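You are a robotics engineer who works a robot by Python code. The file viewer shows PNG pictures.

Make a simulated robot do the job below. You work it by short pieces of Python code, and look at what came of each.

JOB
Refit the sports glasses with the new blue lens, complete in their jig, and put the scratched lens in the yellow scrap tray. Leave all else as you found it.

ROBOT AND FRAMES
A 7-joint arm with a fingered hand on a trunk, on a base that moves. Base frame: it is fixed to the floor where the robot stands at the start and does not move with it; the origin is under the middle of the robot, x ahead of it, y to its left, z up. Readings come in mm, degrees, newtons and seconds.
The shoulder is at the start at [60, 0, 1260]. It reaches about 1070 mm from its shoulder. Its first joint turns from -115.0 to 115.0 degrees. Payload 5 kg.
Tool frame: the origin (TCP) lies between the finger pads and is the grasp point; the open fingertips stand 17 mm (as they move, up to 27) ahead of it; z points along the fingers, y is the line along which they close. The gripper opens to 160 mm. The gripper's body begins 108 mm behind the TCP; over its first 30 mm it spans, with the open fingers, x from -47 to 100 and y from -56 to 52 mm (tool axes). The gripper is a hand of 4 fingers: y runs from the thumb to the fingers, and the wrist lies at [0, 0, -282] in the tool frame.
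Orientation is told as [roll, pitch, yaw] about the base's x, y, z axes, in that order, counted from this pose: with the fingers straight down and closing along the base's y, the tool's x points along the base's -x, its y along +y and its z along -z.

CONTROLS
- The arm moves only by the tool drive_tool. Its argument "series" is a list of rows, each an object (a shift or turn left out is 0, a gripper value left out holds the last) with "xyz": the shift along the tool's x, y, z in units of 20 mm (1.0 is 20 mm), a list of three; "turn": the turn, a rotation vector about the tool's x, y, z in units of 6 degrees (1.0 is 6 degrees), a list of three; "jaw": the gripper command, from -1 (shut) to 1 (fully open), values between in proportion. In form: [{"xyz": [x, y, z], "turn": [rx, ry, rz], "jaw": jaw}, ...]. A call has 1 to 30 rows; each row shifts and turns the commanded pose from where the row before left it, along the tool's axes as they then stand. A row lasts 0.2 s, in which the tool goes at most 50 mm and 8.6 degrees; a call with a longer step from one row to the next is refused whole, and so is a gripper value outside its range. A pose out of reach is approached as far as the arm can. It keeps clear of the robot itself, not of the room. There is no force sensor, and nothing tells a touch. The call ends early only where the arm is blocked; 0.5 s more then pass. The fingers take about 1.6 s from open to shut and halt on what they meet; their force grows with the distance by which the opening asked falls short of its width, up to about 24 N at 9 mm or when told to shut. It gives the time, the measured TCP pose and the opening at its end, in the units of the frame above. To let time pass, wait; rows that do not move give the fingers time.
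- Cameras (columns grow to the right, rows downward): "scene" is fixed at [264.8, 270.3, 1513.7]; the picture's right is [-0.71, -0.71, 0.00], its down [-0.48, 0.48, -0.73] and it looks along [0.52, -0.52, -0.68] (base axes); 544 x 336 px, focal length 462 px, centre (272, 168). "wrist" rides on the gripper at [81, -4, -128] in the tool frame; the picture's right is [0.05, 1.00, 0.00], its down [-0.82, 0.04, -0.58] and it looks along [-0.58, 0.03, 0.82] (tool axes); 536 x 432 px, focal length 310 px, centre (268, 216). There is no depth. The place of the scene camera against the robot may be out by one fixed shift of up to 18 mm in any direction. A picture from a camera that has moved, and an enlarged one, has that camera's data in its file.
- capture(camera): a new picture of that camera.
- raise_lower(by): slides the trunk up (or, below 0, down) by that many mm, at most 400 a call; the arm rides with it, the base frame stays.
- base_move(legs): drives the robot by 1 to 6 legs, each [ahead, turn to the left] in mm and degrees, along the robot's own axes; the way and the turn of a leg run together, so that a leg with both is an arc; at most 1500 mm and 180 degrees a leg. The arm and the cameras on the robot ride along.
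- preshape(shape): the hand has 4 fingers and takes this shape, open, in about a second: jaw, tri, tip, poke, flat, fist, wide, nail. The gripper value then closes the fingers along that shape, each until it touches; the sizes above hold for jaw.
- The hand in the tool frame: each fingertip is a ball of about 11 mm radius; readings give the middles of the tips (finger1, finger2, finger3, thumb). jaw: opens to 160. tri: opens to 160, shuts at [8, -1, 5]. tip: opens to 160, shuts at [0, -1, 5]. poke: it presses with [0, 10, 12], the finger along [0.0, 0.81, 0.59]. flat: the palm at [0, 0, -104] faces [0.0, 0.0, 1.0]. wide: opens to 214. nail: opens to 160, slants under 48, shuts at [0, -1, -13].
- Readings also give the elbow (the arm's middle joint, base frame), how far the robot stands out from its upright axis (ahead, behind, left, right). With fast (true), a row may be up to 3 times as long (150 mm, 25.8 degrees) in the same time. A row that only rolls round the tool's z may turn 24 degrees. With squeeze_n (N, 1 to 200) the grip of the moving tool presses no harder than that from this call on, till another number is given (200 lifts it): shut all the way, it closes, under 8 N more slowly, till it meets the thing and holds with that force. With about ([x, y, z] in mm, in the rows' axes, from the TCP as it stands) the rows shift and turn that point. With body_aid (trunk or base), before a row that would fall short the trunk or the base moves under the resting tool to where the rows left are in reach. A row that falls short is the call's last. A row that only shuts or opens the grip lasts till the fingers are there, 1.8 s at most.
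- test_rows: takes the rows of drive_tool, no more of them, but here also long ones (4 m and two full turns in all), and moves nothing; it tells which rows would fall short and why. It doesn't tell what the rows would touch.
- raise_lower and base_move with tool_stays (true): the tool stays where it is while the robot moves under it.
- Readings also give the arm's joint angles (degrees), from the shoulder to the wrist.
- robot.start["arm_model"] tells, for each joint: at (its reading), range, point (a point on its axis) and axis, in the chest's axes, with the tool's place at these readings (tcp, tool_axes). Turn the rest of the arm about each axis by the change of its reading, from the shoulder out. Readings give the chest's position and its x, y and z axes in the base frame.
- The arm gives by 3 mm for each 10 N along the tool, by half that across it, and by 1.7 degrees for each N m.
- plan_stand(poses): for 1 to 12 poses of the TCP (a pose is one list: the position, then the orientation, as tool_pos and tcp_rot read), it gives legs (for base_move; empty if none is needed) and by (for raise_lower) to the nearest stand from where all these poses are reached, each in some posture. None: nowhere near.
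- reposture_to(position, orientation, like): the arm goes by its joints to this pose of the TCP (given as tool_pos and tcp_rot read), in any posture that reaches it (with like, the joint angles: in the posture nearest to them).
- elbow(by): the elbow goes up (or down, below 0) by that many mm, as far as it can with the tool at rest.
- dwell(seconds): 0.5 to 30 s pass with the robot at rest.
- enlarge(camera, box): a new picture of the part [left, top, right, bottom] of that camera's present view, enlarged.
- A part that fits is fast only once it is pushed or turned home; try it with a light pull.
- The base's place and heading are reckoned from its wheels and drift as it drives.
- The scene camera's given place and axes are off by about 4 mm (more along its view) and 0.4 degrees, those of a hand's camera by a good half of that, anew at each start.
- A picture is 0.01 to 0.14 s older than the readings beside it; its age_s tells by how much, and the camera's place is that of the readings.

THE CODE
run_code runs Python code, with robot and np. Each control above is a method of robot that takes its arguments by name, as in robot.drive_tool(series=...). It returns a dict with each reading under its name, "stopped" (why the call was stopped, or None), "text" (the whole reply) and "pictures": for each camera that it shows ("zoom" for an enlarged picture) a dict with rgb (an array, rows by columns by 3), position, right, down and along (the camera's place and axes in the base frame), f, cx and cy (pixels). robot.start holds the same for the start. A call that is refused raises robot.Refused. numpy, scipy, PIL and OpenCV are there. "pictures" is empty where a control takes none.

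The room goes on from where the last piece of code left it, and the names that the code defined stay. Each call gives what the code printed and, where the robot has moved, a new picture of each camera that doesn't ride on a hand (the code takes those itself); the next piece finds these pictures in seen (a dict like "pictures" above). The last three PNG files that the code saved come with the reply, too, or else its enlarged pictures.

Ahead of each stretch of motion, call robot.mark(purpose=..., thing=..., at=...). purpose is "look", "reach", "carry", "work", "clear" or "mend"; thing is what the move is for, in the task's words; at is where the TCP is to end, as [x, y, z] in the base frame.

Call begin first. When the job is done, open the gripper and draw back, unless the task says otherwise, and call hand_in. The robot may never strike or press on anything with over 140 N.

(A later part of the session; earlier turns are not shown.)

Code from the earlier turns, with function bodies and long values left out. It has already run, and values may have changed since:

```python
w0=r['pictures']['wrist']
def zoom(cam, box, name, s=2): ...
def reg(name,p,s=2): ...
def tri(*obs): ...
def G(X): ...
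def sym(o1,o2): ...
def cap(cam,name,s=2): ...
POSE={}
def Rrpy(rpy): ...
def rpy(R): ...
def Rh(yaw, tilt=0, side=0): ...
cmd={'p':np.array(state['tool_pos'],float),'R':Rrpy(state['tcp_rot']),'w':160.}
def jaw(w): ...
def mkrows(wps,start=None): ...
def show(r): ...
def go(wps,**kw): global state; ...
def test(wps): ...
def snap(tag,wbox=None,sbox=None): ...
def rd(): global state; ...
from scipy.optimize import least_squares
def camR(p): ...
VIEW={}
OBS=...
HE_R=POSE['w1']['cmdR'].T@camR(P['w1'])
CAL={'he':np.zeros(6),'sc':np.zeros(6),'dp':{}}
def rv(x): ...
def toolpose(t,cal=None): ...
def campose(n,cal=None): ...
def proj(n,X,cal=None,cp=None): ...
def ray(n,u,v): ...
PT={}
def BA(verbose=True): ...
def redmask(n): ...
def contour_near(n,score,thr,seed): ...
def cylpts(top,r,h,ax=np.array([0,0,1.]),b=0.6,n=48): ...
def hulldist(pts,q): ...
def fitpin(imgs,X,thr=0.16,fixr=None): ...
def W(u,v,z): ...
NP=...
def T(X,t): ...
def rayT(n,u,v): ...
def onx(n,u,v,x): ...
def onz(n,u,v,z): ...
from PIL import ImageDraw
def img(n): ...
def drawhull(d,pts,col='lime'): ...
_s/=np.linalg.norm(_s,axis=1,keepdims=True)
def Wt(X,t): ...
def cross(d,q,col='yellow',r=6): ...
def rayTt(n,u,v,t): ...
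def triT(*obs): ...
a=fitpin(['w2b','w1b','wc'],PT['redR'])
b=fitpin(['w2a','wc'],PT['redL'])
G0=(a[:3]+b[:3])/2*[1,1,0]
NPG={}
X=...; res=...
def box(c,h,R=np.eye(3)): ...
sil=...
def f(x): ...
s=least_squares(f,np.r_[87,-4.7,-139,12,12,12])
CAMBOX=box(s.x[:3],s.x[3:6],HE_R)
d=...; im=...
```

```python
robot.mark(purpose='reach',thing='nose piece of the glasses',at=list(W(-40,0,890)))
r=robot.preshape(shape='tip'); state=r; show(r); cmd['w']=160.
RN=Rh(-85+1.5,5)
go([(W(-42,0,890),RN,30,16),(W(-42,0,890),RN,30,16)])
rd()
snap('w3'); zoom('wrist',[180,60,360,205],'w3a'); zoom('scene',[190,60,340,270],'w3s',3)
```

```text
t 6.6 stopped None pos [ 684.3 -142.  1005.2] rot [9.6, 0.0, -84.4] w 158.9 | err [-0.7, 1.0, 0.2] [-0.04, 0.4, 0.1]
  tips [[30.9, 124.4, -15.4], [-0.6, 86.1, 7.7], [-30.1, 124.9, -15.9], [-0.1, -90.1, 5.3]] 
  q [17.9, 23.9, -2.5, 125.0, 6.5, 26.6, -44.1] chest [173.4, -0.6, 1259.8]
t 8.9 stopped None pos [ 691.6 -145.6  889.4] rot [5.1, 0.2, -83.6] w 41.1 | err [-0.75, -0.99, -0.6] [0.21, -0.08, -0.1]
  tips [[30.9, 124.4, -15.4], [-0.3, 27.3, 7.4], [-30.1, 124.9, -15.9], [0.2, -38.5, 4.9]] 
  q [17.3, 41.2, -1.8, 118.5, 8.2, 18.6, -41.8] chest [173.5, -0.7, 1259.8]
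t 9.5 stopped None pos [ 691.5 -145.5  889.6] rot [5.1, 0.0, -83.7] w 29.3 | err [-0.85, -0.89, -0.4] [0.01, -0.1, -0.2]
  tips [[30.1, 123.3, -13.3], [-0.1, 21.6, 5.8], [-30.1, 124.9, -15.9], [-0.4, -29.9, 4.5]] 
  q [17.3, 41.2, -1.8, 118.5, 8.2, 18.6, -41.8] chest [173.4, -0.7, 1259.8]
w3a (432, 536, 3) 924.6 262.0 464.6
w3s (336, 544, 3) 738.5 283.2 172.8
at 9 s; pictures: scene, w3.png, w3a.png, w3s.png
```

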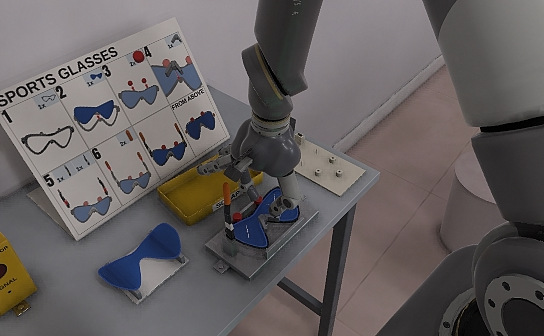

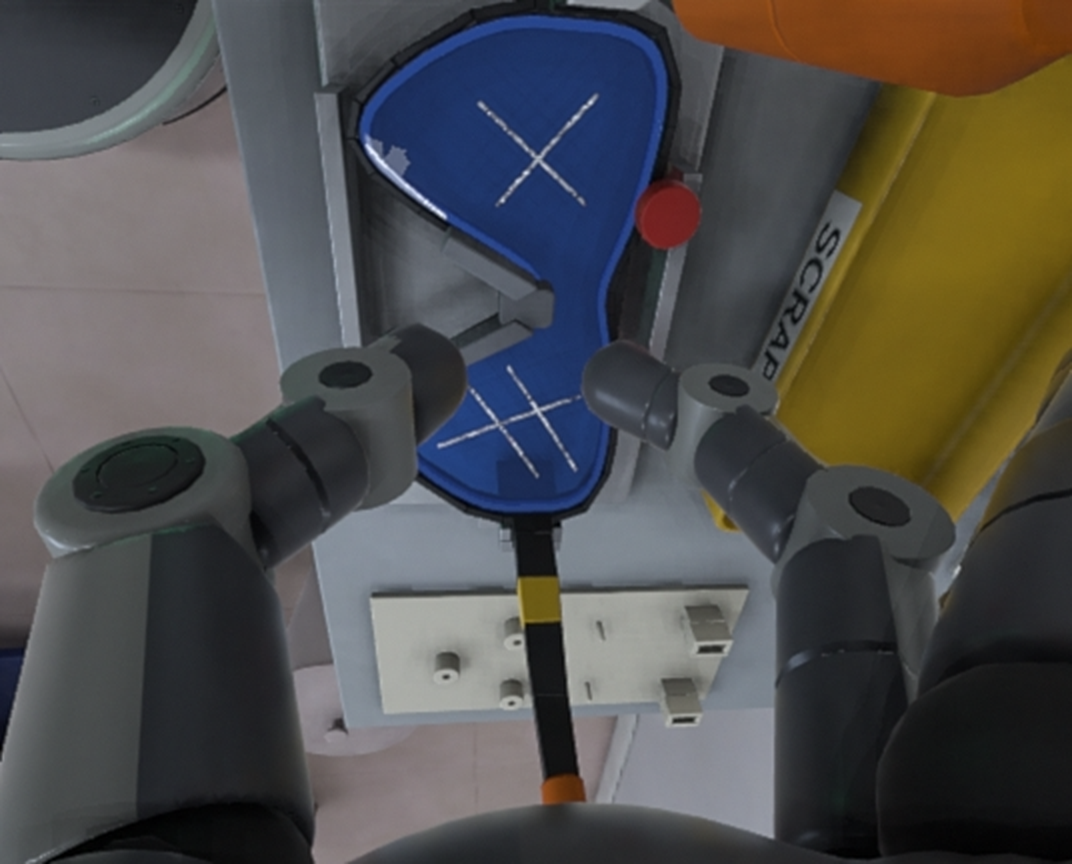

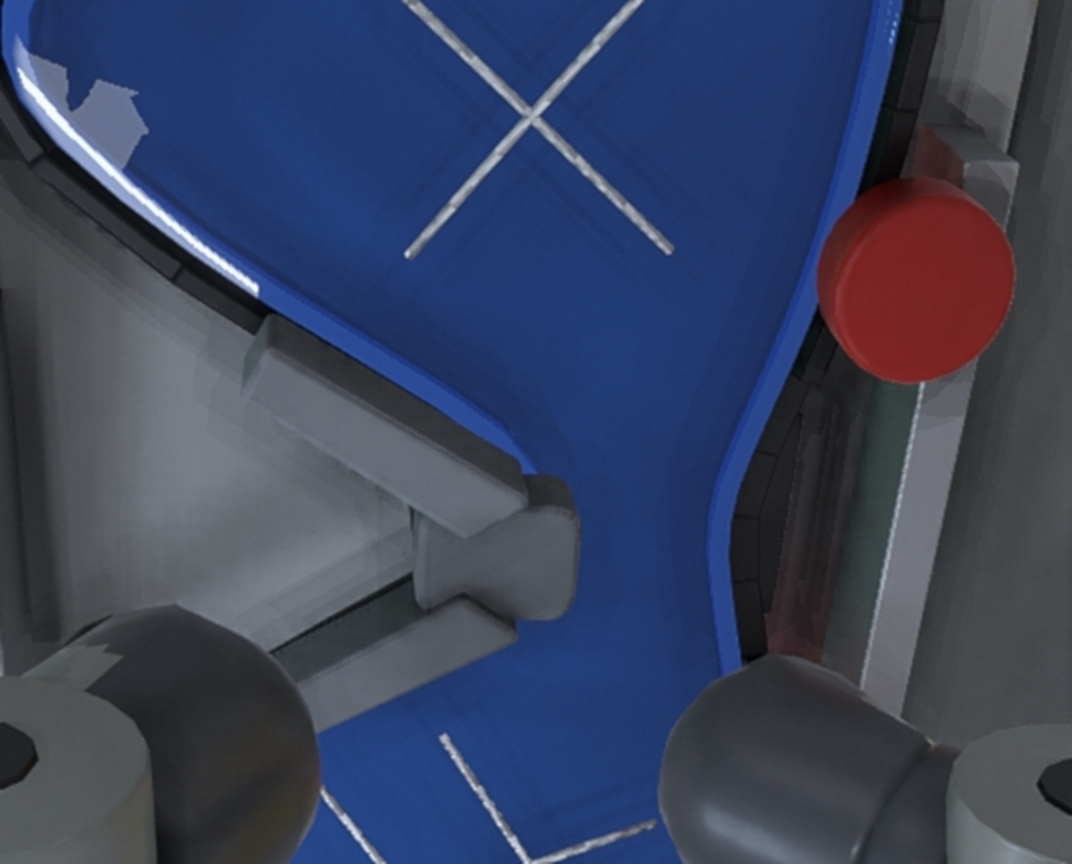

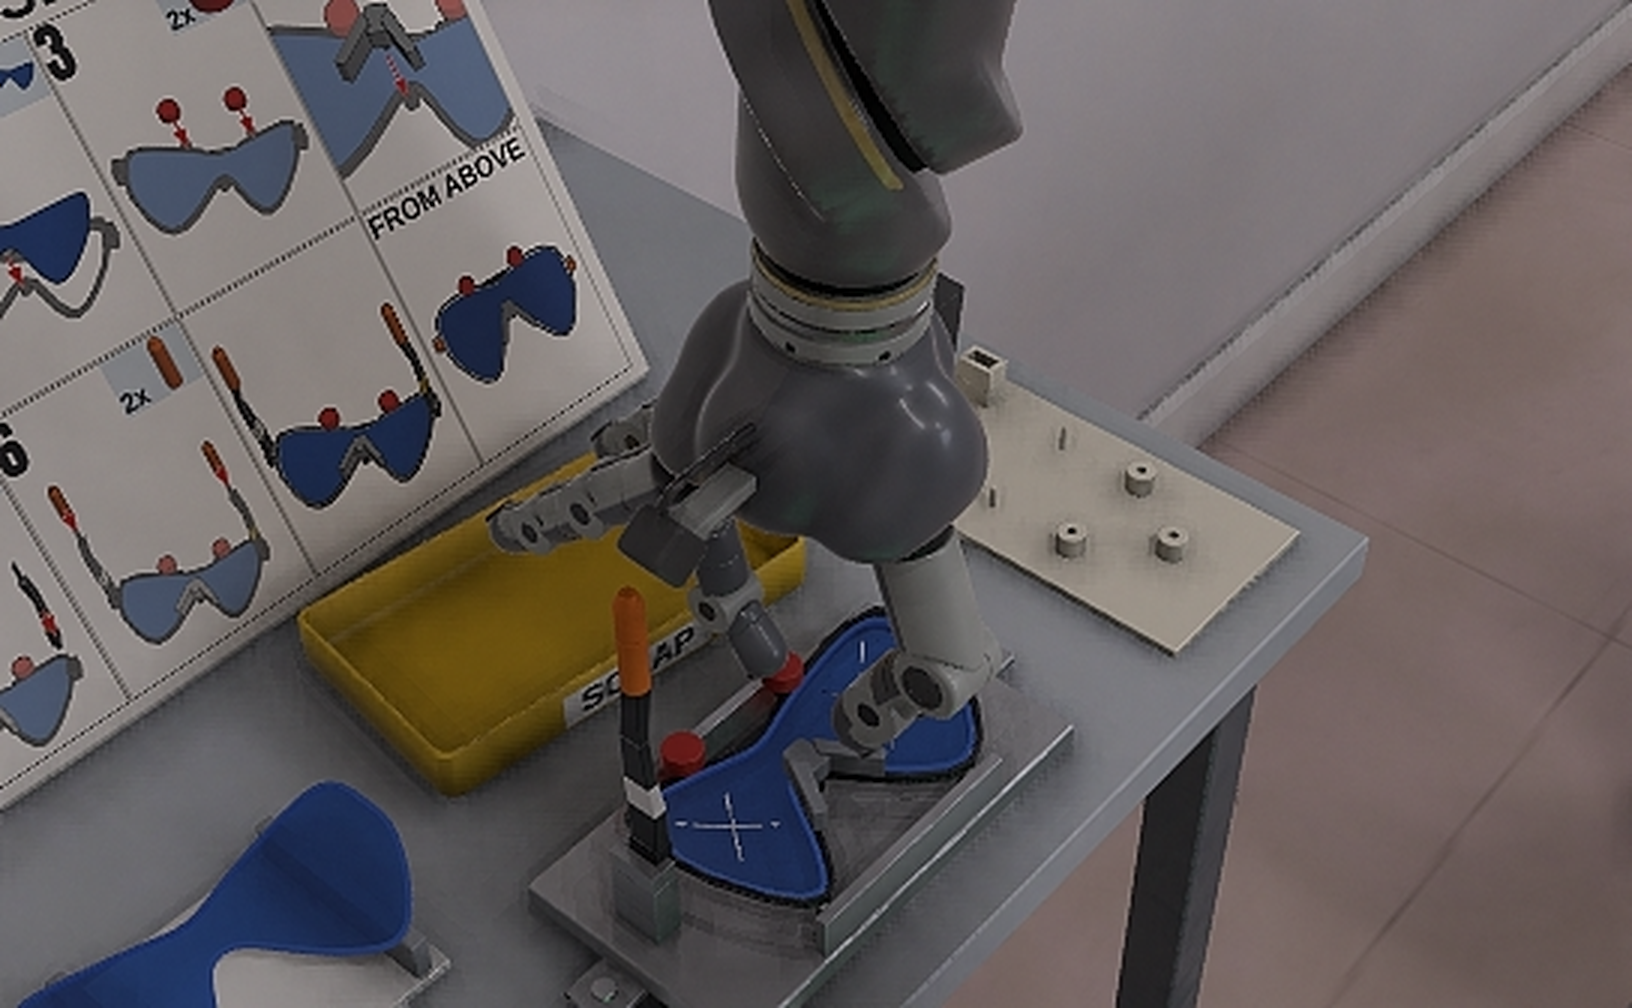

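```python
zoom('wrist',[180,270,380,380],'w3b'); zoom('wrist',[200,170,310,260],'w3c'); zoom('wrist',[170,0,380,130],'w3d')
```

```text
w3b (432, 536, 3) 832.1 235.8 -76.1
w3c (432, 536, 3) 1490.4 330.4 220.8
w3d (432, 536, 3) 792.5 250.1 551.3
at 9 s; pictures: w3b.png, w3c.png, w3d.png
```

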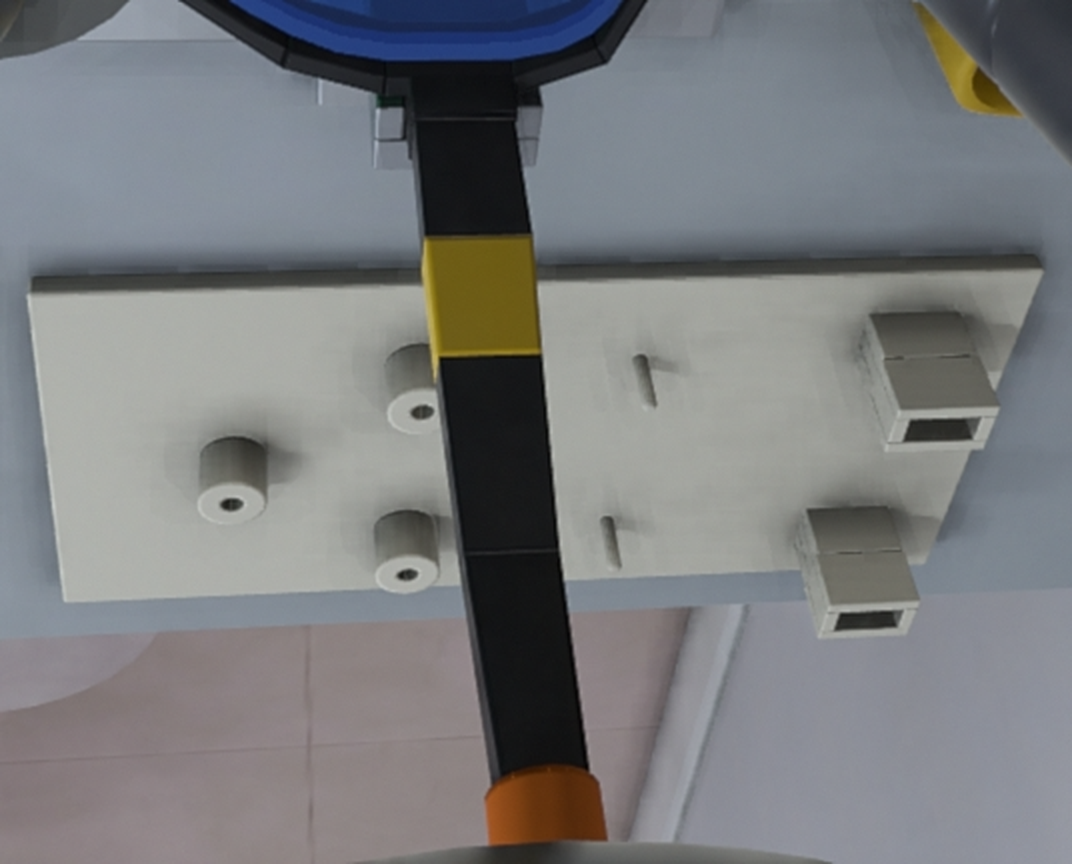

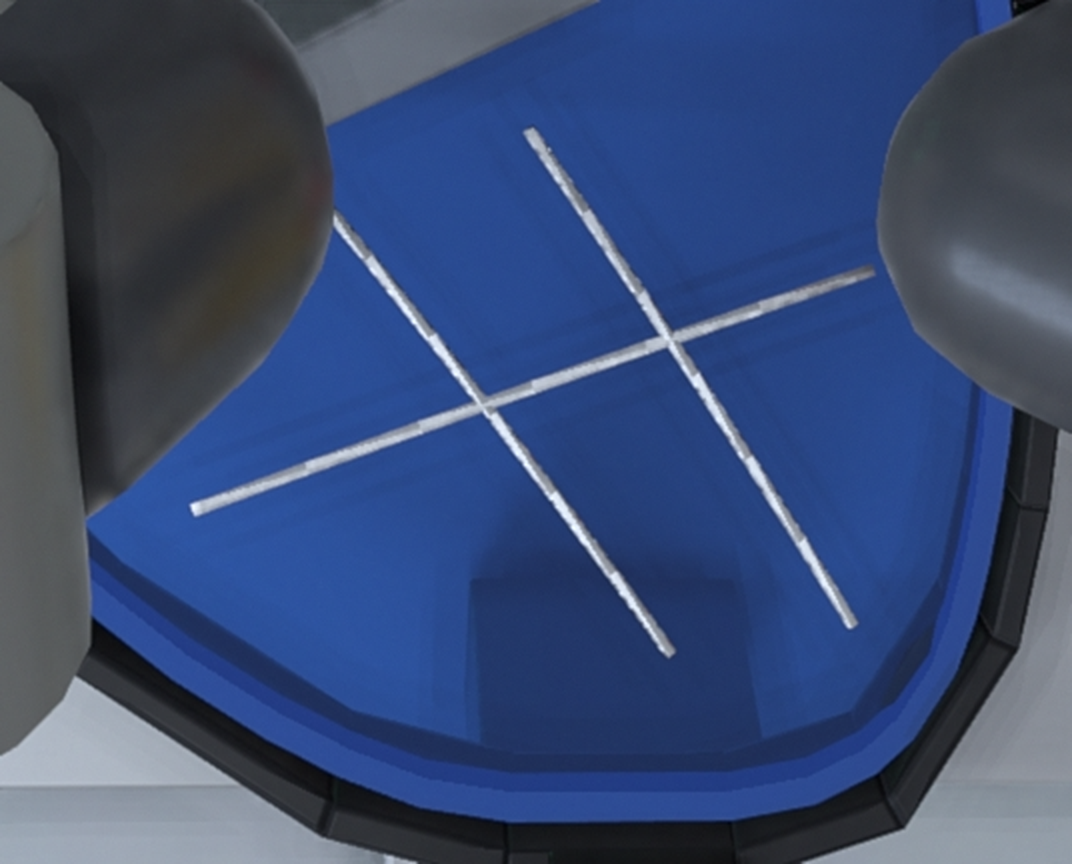

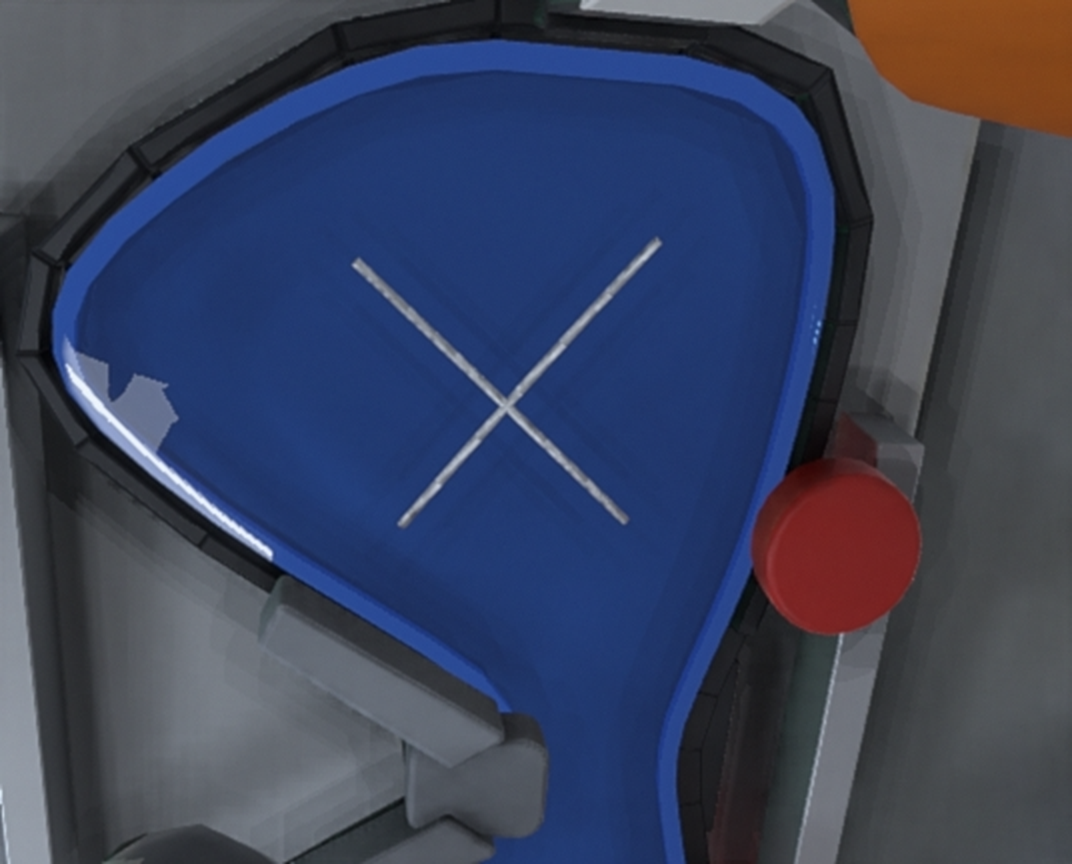

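```python
for n in ('w3','w3a','w3b','w3c','w3d'): VIEW[n]='w3'
def add(d):
    for k,v in d.items(): OBS.setdefault(k,[]).append(v)
add({'sockF':('w3b',232,504),'sockR':('w3b',407,574),'sockL':('w3b',422,411),'hc1':('w3b',65,601),'hc2':('w3b',29,293),'hc3':('w3b',1042,268),
'x1':('w3c',485,405),'x2':('w3c',669,340),'x3':('w3d',507,405),'A2':('w3c',671,654),'B1':('w3c',530,131),'B2':('w3c',852,626),'C1':('w3c',192,510),'C2':('w3c',874,270),
'D1':('w3d',355,261),'D2':('w3d',627,521),'E1':('w3d',659,240),'E2':('w3d',401,525),'rect':('w3b',988,448)})
OBS['rect']=OBS['rect'][:-1]
OBS.pop('redR'); OBS.pop('redL')
BA()
PT['redR']=a[:3]; PT['redL']=b[:3]
a=fitpin(['w2b','w1b','wc'],PT['redR']); b=fitpin(['w2a','wc','w3a'],PT['redL'])
PT['redR']=a[:3]; PT['redL']=b[:3]
G0=(a[:3]+b[:3])/2*[1,1,0]; print(G0,G(a[:3]),G(b[:3]))
NP['Rw root out'].append(('w3a',516,633)); NP['Rw root in'].append(('w3a',464,597)); NP['Lw root out'].append(('w3a',529,503)); NP['Lw root in'].append(('w3a',466,537))
NP['blk back'].append(('w3a',579,562)); NP['blk front'].append(('w3a',417,562))
for k,o in NP.items():
    X,res=tri(*o); NPG[k]=G(X); print(k,G(X),np.array(res))
S=np.array([G(PT[k]) for k in ['x1','x2','x3','A1','A2','B1','B2','C1','C2','D1','D2','E1','E2']])
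A=np.c_[np.ones(len(S)),S[:,0],S[:,1],S[:,1]**2]; co=np.linalg.lstsq(A,S[:,2],rcond=None)[0]; print('lens surf',co.tolist(),A@co-S[:,2])
```

```text
he [-1.13  0.32 -0.42  0.01  0.06  0.13] sc [-0.54 -7.65 -2.41  0.36  0.17 -0.28]
w0 [ 1.69  1.07 -0.16  0.06  0.03  0.11]
w1 [ 0.05  0.04  0.04 -0.02  0.03 -0.  ]
w2 [-0.23 -0.22  0.28 -0.1   0.16 -0.02]
w3 [ 0.18  0.2  -0.21  0.03 -0.15 -0.05]
sockF [ 686.94 -372.83  819.13] [('wa', 0.6), ('j2', 1.4), ('w1a', 0.6), ('w2z', 1.6), ('w2c', 1.8), ('w3b', 0.4)]
sockR [ 726.5  -397.67  819.04] [('wa', 0.2), ('j2', 1.3), ('w1a', 0.7), ('w2z', 0.8), ('w3b', 0.4)]
sockL [ 721.44 -341.56  819.14] [('wa', 0.2), ('j2', 1.3), ('w1a', 0.3), ('w2z', 1.0), ('w2c', 1.4), ('w3b', 0.8)]
hc1 [ 654.1  -427.55  807.6 ] [('wa', 0.8), ('j2', 0.4), ('w1a', 0.6), ('w2z', 0.3), ('w3b', 0.7)]
hc2 [ 644.91 -324.45  807.43] [('wa', 0.8), ('j2', 0.9), ('w1a', 0.9), ('w3b', 0.2)]
hc3 [ 844.19 -307.    807.11] [('wa', 1.2), ('j2', 1.7), ('w1a', 0.3), ('w3b', 0.9)]
x1 [ 691.76 -192.11  837.51] [('wb', 1.6), ('w1b', 2.0), ('w2b', 0.5), ('j3', 0.7), ('wc', 1.0), ('w3c', 0.2)]
x2 [ 704.87 -185.98  835.89] [('wb', 3.1), ('w1b', 1.0), ('w2b', 1.0), ('j3', 0.3), ('wc', 0.9), ('w3c', 0.4)]
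x3 [ 691.31 -102.7   836.11] [('wb', 0.8), ('w2a', 1.9), ('j3', 1.3), ('wc', 1.4), ('w3d', 0.4)]
A1 [ 676.88 -176.94  833.05] [('w2b', 1.1), ('w1b', 0.6), ('j3', 0.7), ('wb', 0.3)]
A2 [ 707.89 -208.54  844.99] [('w2b', 0.2), ('w1b', 0.3), ('j3', 0.7), ('w3c', 0.5)]
B1 [ 692.6  -171.65  832.02] [('w2b', 0.5), ('w1b', 0.5), ('j3', 0.6), ('wb', 0.8), ('w3c', 0.3)]
B2 [ 721.68 -205.43  843.99] [('w2b', 1.0), ('w1b', 0.9), ('j3', 1.5), ('wb', 0.9), ('w3c', 0.4)]
C1 [ 670.92 -201.66  840.5 ] [('w2b', 0.2), ('w1b', 0.4), ('j3', 1.0), ('wb', 0.5), ('w3c', 0.5)]
C2 [ 719.52 -179.46  834.05] [('w2b', 1.1), ('w1b', 0.1), ('j3', 1.0), ('wb', 0.8), ('w3c', 0.3)]
D1 [673.17 -90.47 841.75] [('w2a', 0.3), ('j3', 0.1), ('w3d', 0.3)]
D2 [ 707.7  -113.83  832.74] [('w2a', 0.3), ('j3', 0.9), ('wc', 0.4), ('w3d', 0.6)]
E1 [702.93 -83.84 843.39] [('w2a', 0.7), ('j3', 0.6), ('w3d', 0.1)]
E2 [ 681.63 -117.88  832.41] [('w2a', 1.5), ('j3', 0.3), ('wc', 2.0), ('w3d', 0.7)]
topR [ 706.32 -225.09  991.93] [('w2z', 0.7), ('j2', 1.3)]
fwall [ 641.94 -205.09  834.56] [('w2b', 1.7), ('w1b', 0.3), ('wb', 2.4), ('j3', 2.4)]
rect [ 831.77 -332.79  830.54] [('w1a', 0.8), ('wa', 0.6), ('j2', 0.3)]
[ 736.2  -171.79  843.49    8.86    8.77] 1.4680818260869395
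[ 730.86 -111.72  843.69    8.86    8.92] 1.8155067442748198
[ 733.53 -141.75    0.  ] [  0.04 -30.16 843.49] [ -0.04  30.16 843.69]
Rw tip out [-62.9  -21.96 843.82] [0.09 0.13 0.05 0.18]
Rw tip in [-65.41 -17.02 843.46] [0.4  0.15 0.27]
Rw root out [-37.06  -7.51 843.58] [0.25 0.2  0.16 0.72 0.42]
Rw root in [-42.78  -3.43 843.22] [0.18 0.42 0.08 0.67 0.21]
Lw tip out [-62.84  21.88 843.52] [0.47 0.5  0.05]
Lw tip in [-65.68  17.27 843.29] [0.29 0.25 0.26]
Lw root out [-37.08   7.5  843.7 ] [0.1  0.2  0.03 0.12]
Lw root in [-43.02   3.45 843.47] [0.26 0.56 0.29 0.12]
Rw tip bottom in [-65.47 -17.24 833.12] [0.07 0.07]
Lw tip bottom in [-65.68  17.61 833.48] [0.15 0.15]
blk front [-47.84  -0.2  841.43] [0.11 0.53 0.64 0.11]
blk back [-31.28   0.11 841.92] [0.21 0.33 0.56 0.47]
blk front bottom [-48.12  -0.05 832.76] [0.09 0.04 0.07]
lens surf [829.0573713490096, -0.006312093988903908, 0.0017812864909693153, 0.0038312889290146894] [ 0.05 -0.09  0.21 -0.19 -0.01 -0.1  -0.02  0.15  0.11 -0.08 -0.01 -0.1   0.08]
at 9 s; pictures: none, as the robot has not moved
```

```python
print('f2 dist',triT(('w1',947,411,'w1'),('f1',609,322,'w0')),triT(('w0',1024,272,'w0'),('f1',835,462,'w0')))
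zoom('wrist',[190,140,360,245],'w3e'); VIEW['w3e']='w3'
zoom('scene',[225,172,315,228],'w3f',3)
tips=state['fingertips']
for n in ('w3e','w3f'):
    im=img(n); d=ImageDraw.Draw(im)
    for tp,r_ in ((tips[1],11),(tips[3],13)):
        drawhull(d,proj(n,Wt(tp,'w3')+_s*r_)); cross(d,proj(n,Wt(tp,'w3')))
    drawhull(d,proj(n,Wt(CAMBOX,'w3')))
    im.save('o_'+n+'.png')
for x in (11,13): print(x,'th dist',onx('w3',345,375,x),'f2 dist',onx('w3',729,385,x))
```

```text
f2 dist (array([ 11.32,  86.67, -21.5 ]), array([0.17, 0.17])) (array([ 42.01,  87.32, -21.9 ]), array([0.07, 0.07]))
w3e (432, 536, 3) 979.0 245.9 290.1
w3f (336, 544, 3) 2769.5 284.0 -24.0
11 th dist [ 11.   -41.35 -16.91] f2 dist [ 11.    41.77 -14.24]
13 th dist [ 13.   -40.26 -20.29] f2 dist [ 13.    40.42 -17.69]
at 9 s; pictures: w3f.png, o_w3e.png, o_w3f.png
```

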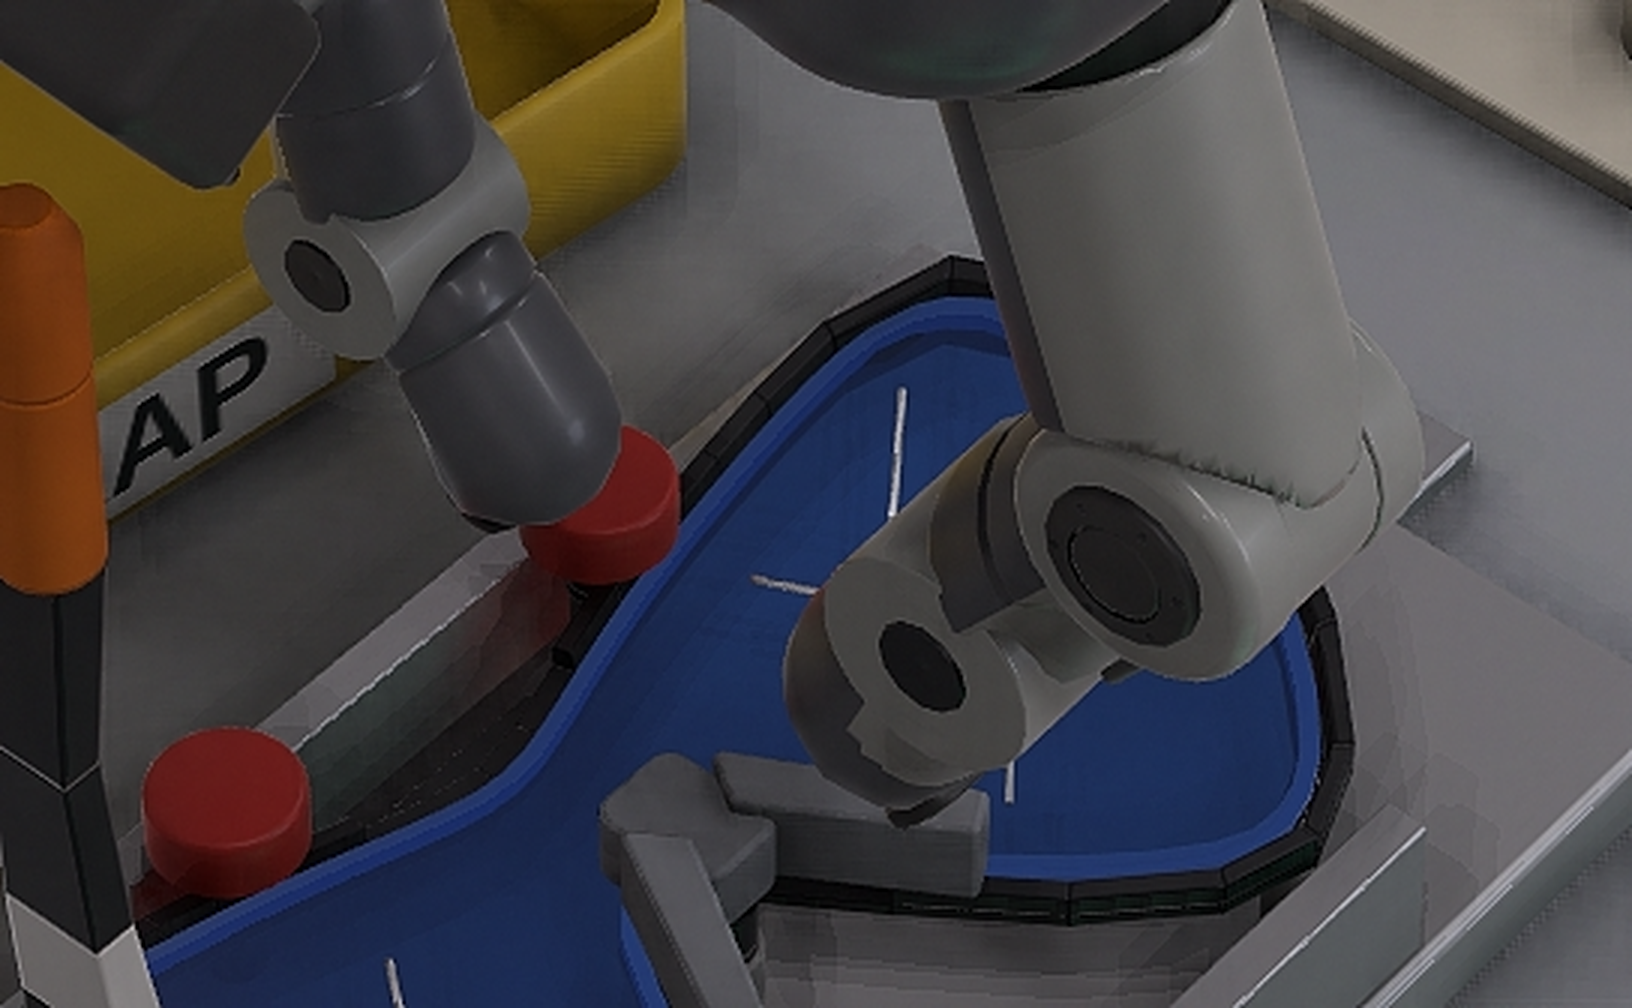

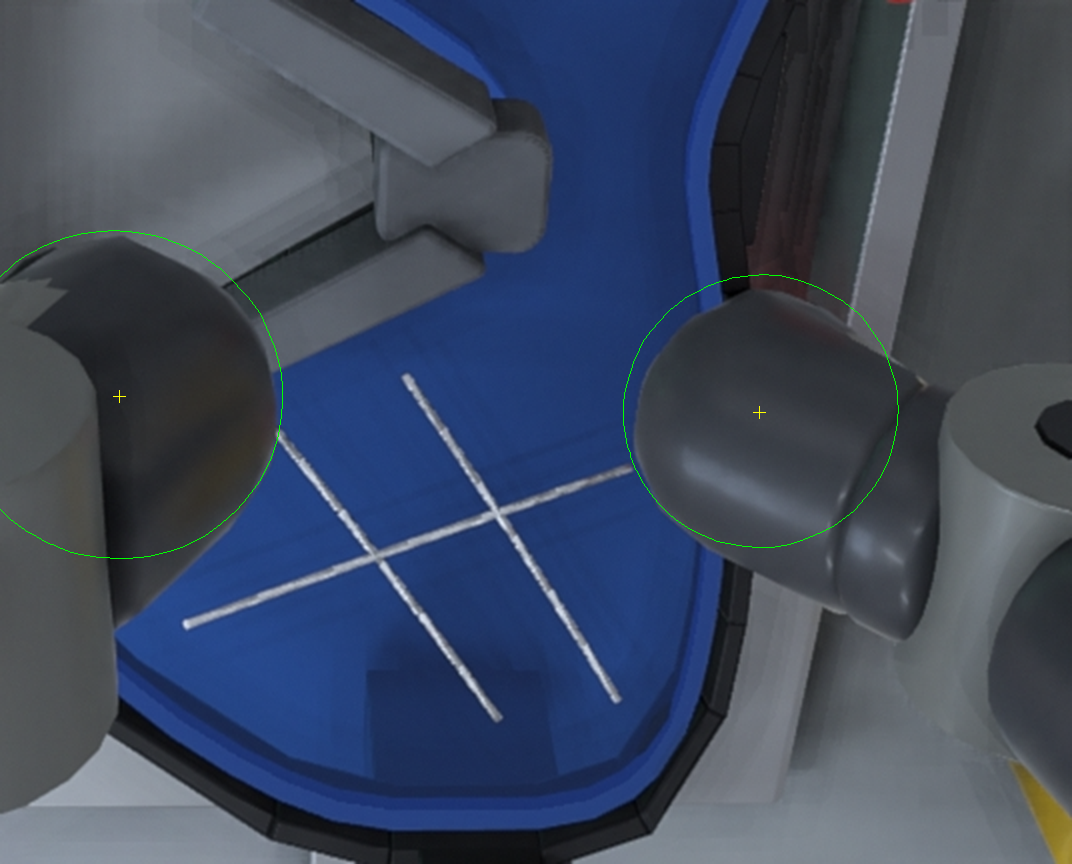

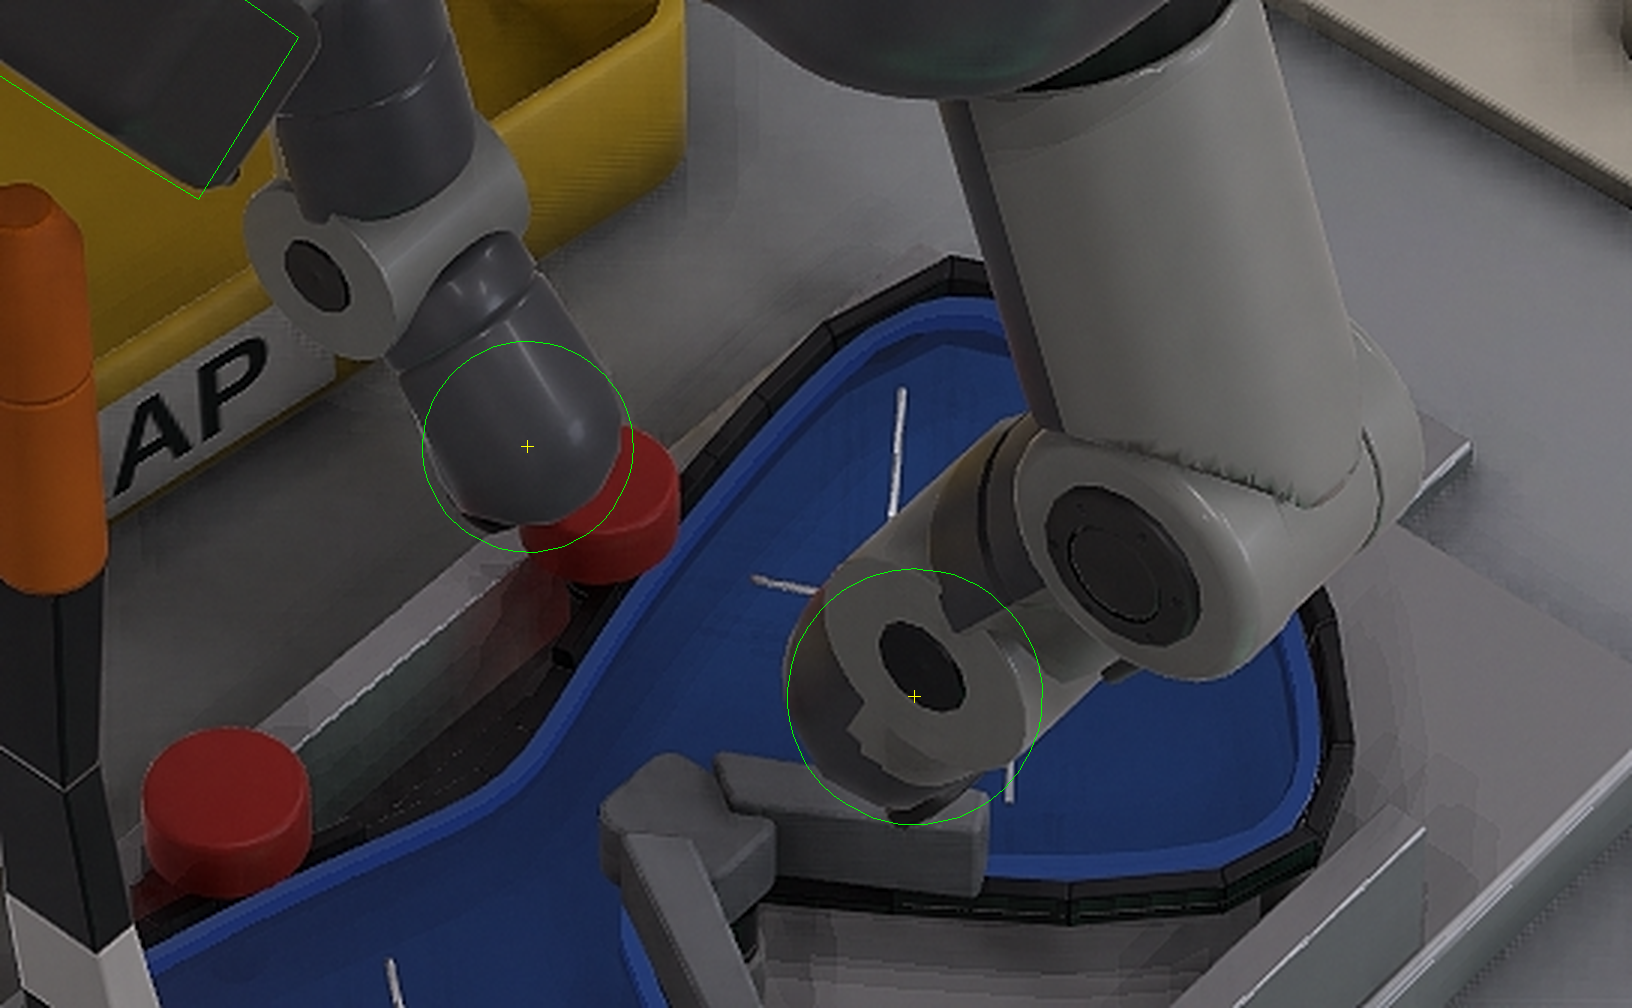

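```python
robot.mark(purpose='reach',thing='nose piece of the glasses',at=list(W(-39.5,0,843.7)))
go([(W(-39.8,0,858),RN,None,16),(W(-39.5,0,843.7),RN,None,6)])
def look(tag,wbox=(190,130,350,259),sbox=None,s3=3):
    p=cap('wrist',tag); VIEW[tag]=tag
    Rm=Rrpy(state['tcp_rot'])
    POSE[tag]={'cmdp':cmd['p'].copy(),'cmdR':cmd['R'].copy(),'p':np.array(state['tool_pos']),'R':Rm,'tips':state['fingertips']}
    if wbox is not None: zoom('wrist',list(wbox),tag+'a'); VIEW[tag+'a']=tag
    if sbox is not None: zoom('scene',list(sbox),tag+'s',s3)
look('w4',sbox=[215,172,305,228])
```

```text
t 11.0 stopped None pos [ 693.7 -145.8  843.4] rot [5.1, 0.1, -83.6] w 30.3 | err [-0.48, -0.6, -0.3] [0.11, -0.09, -0.1]
  tips [[30.7, 123.7, -15.0], [-0.1, 25.8, 5.9], [-29.9, 122.9, -13.0], [-0.9, -28.0, 4.0]] 
  q [18.6, 47.9, -0.4, 116.1, 9.5, 13.6, -41.1] chest [173.5, -0.7, 1259.8]
w4a (432, 536, 3) 1039.8 261.3 288.0
w4s (336, 544, 3) 2769.5 344.0 -24.0
at 11 s; pictures: scene, w4.png, w4a.png, w4s.png
```

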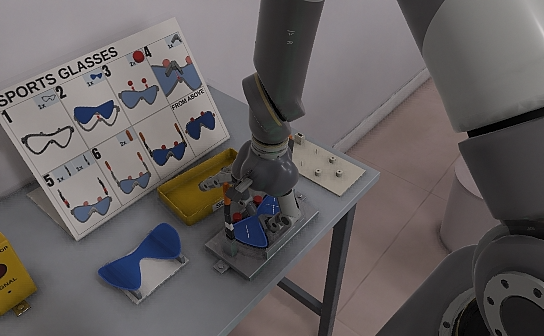

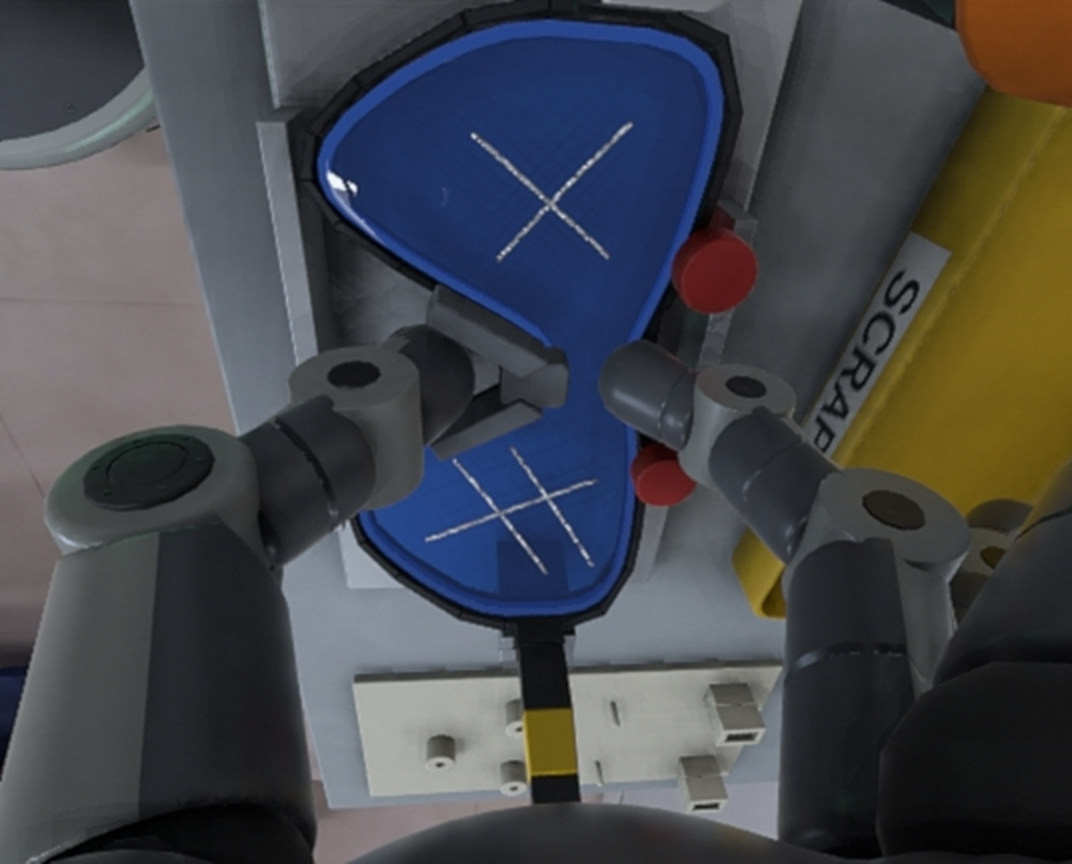

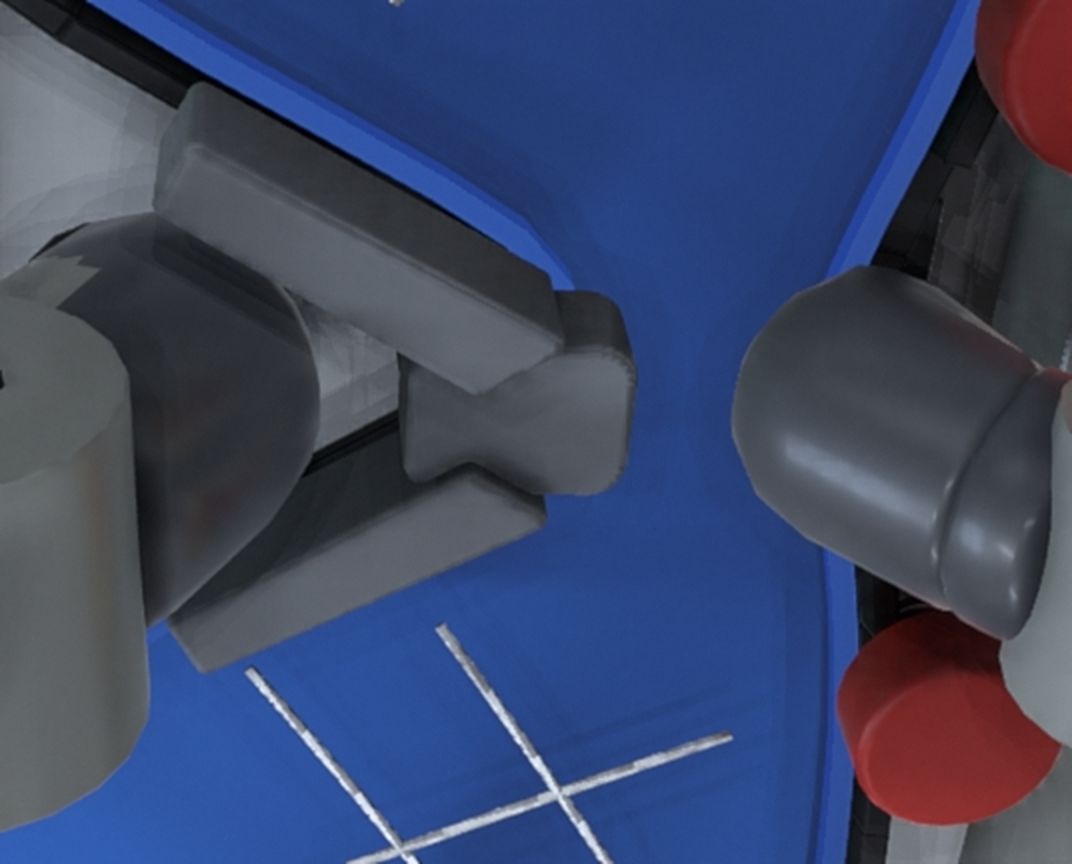

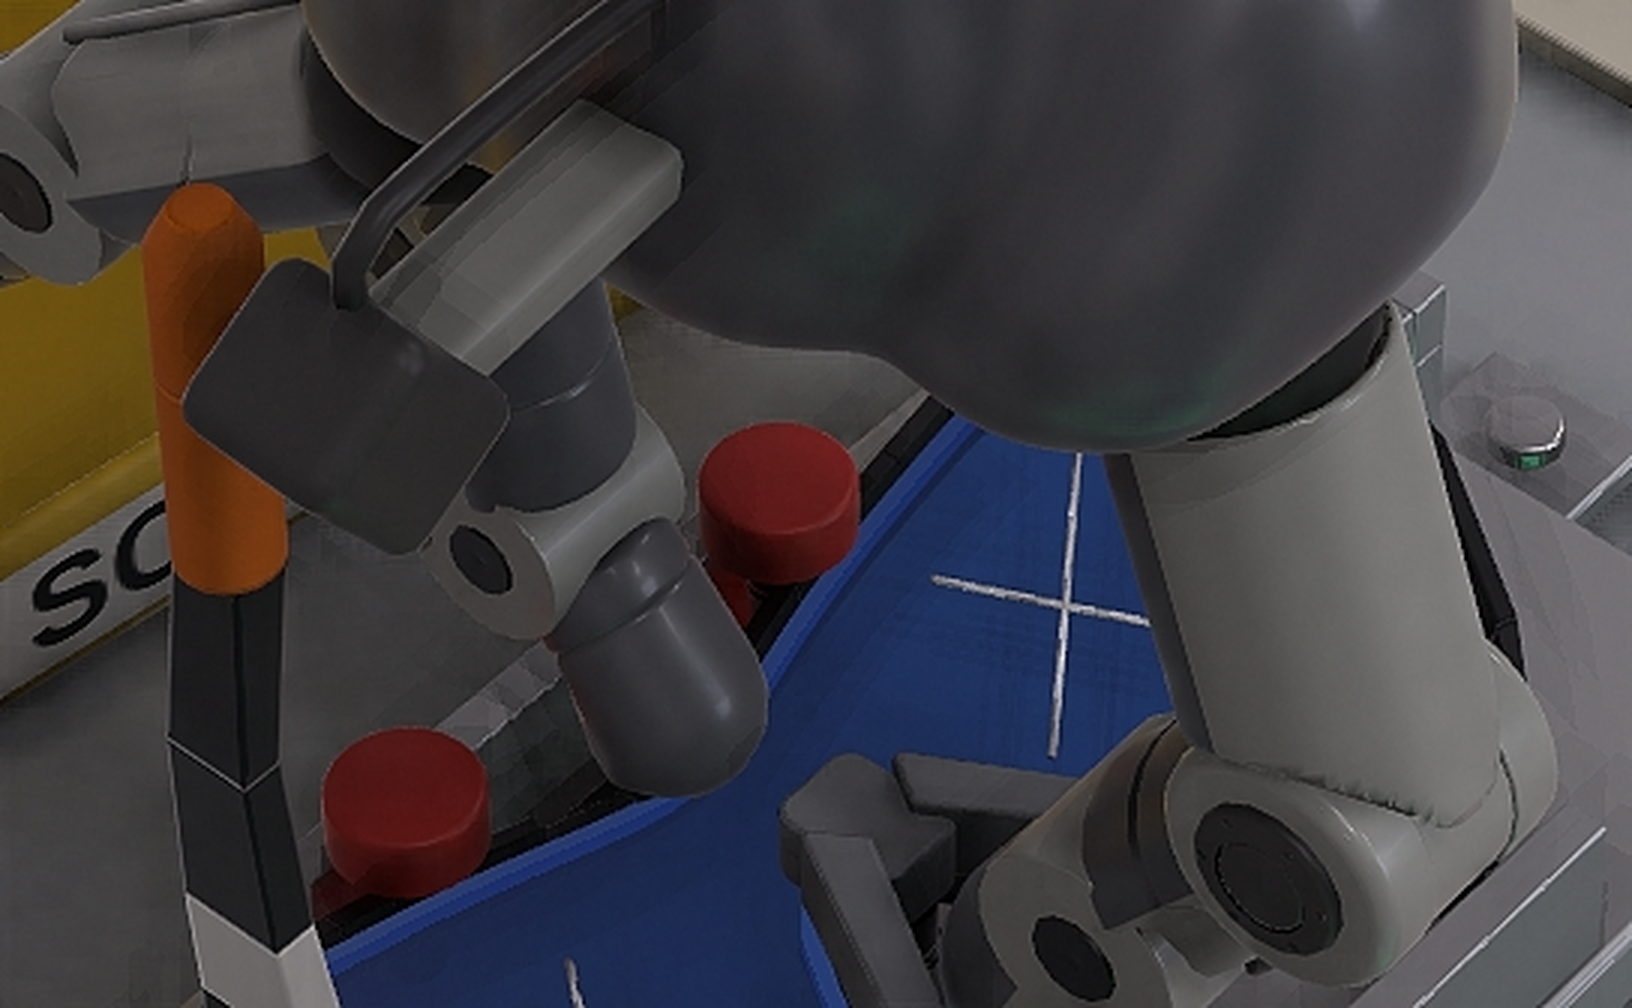

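```python
add({'x2':('w4a',557,793),'x1':('w4a',402,850),'B1':('w4a',440,625),'A1':('w4a',249,670),'C2':('w4a',732,737),'x3':('w4',550,203),'D1':('w4',472,134),'E1':('w4',631,124),'E2':('w4',498,260),'D2':('w4',608,258),'sockF':('w4',440,764),'sockR':('w4',513,789)})
def grip(w,**kw):
    global state
    r=robot.drive_tool(series=[{'jaw':jaw(w)}],**kw); cmd['w']=w; state=r; show(r); return r
grip(0,squeeze_n=16)
look('w5',sbox=[225,185,315,241])
```

```text
t 12.5 stopped None pos [ 693.5 -146.   843.5] rot [5.1, 0.0, -83.6] w 15.0 | err [-0.68, -0.8, -0.2] [0.01, -0.1, -0.1]
  tips [[30.4, 113.4, -5.7], [-0.6, 16.3, 6.4], [-29.9, 109.6, -2.9], [0.8, -20.1, 4.3]] 
  q [18.6, 47.8, -0.4, 116.1, 9.5, 13.5, -41.1] chest [173.4, -0.7, 1259.8]
w5a (432, 536, 3) 1039.8 261.3 288.0
w5s (336, 544, 3) 2769.5 284.0 -102.0
at 13 s; pictures: scene, w5.png, w5a.png, w5s.png
```

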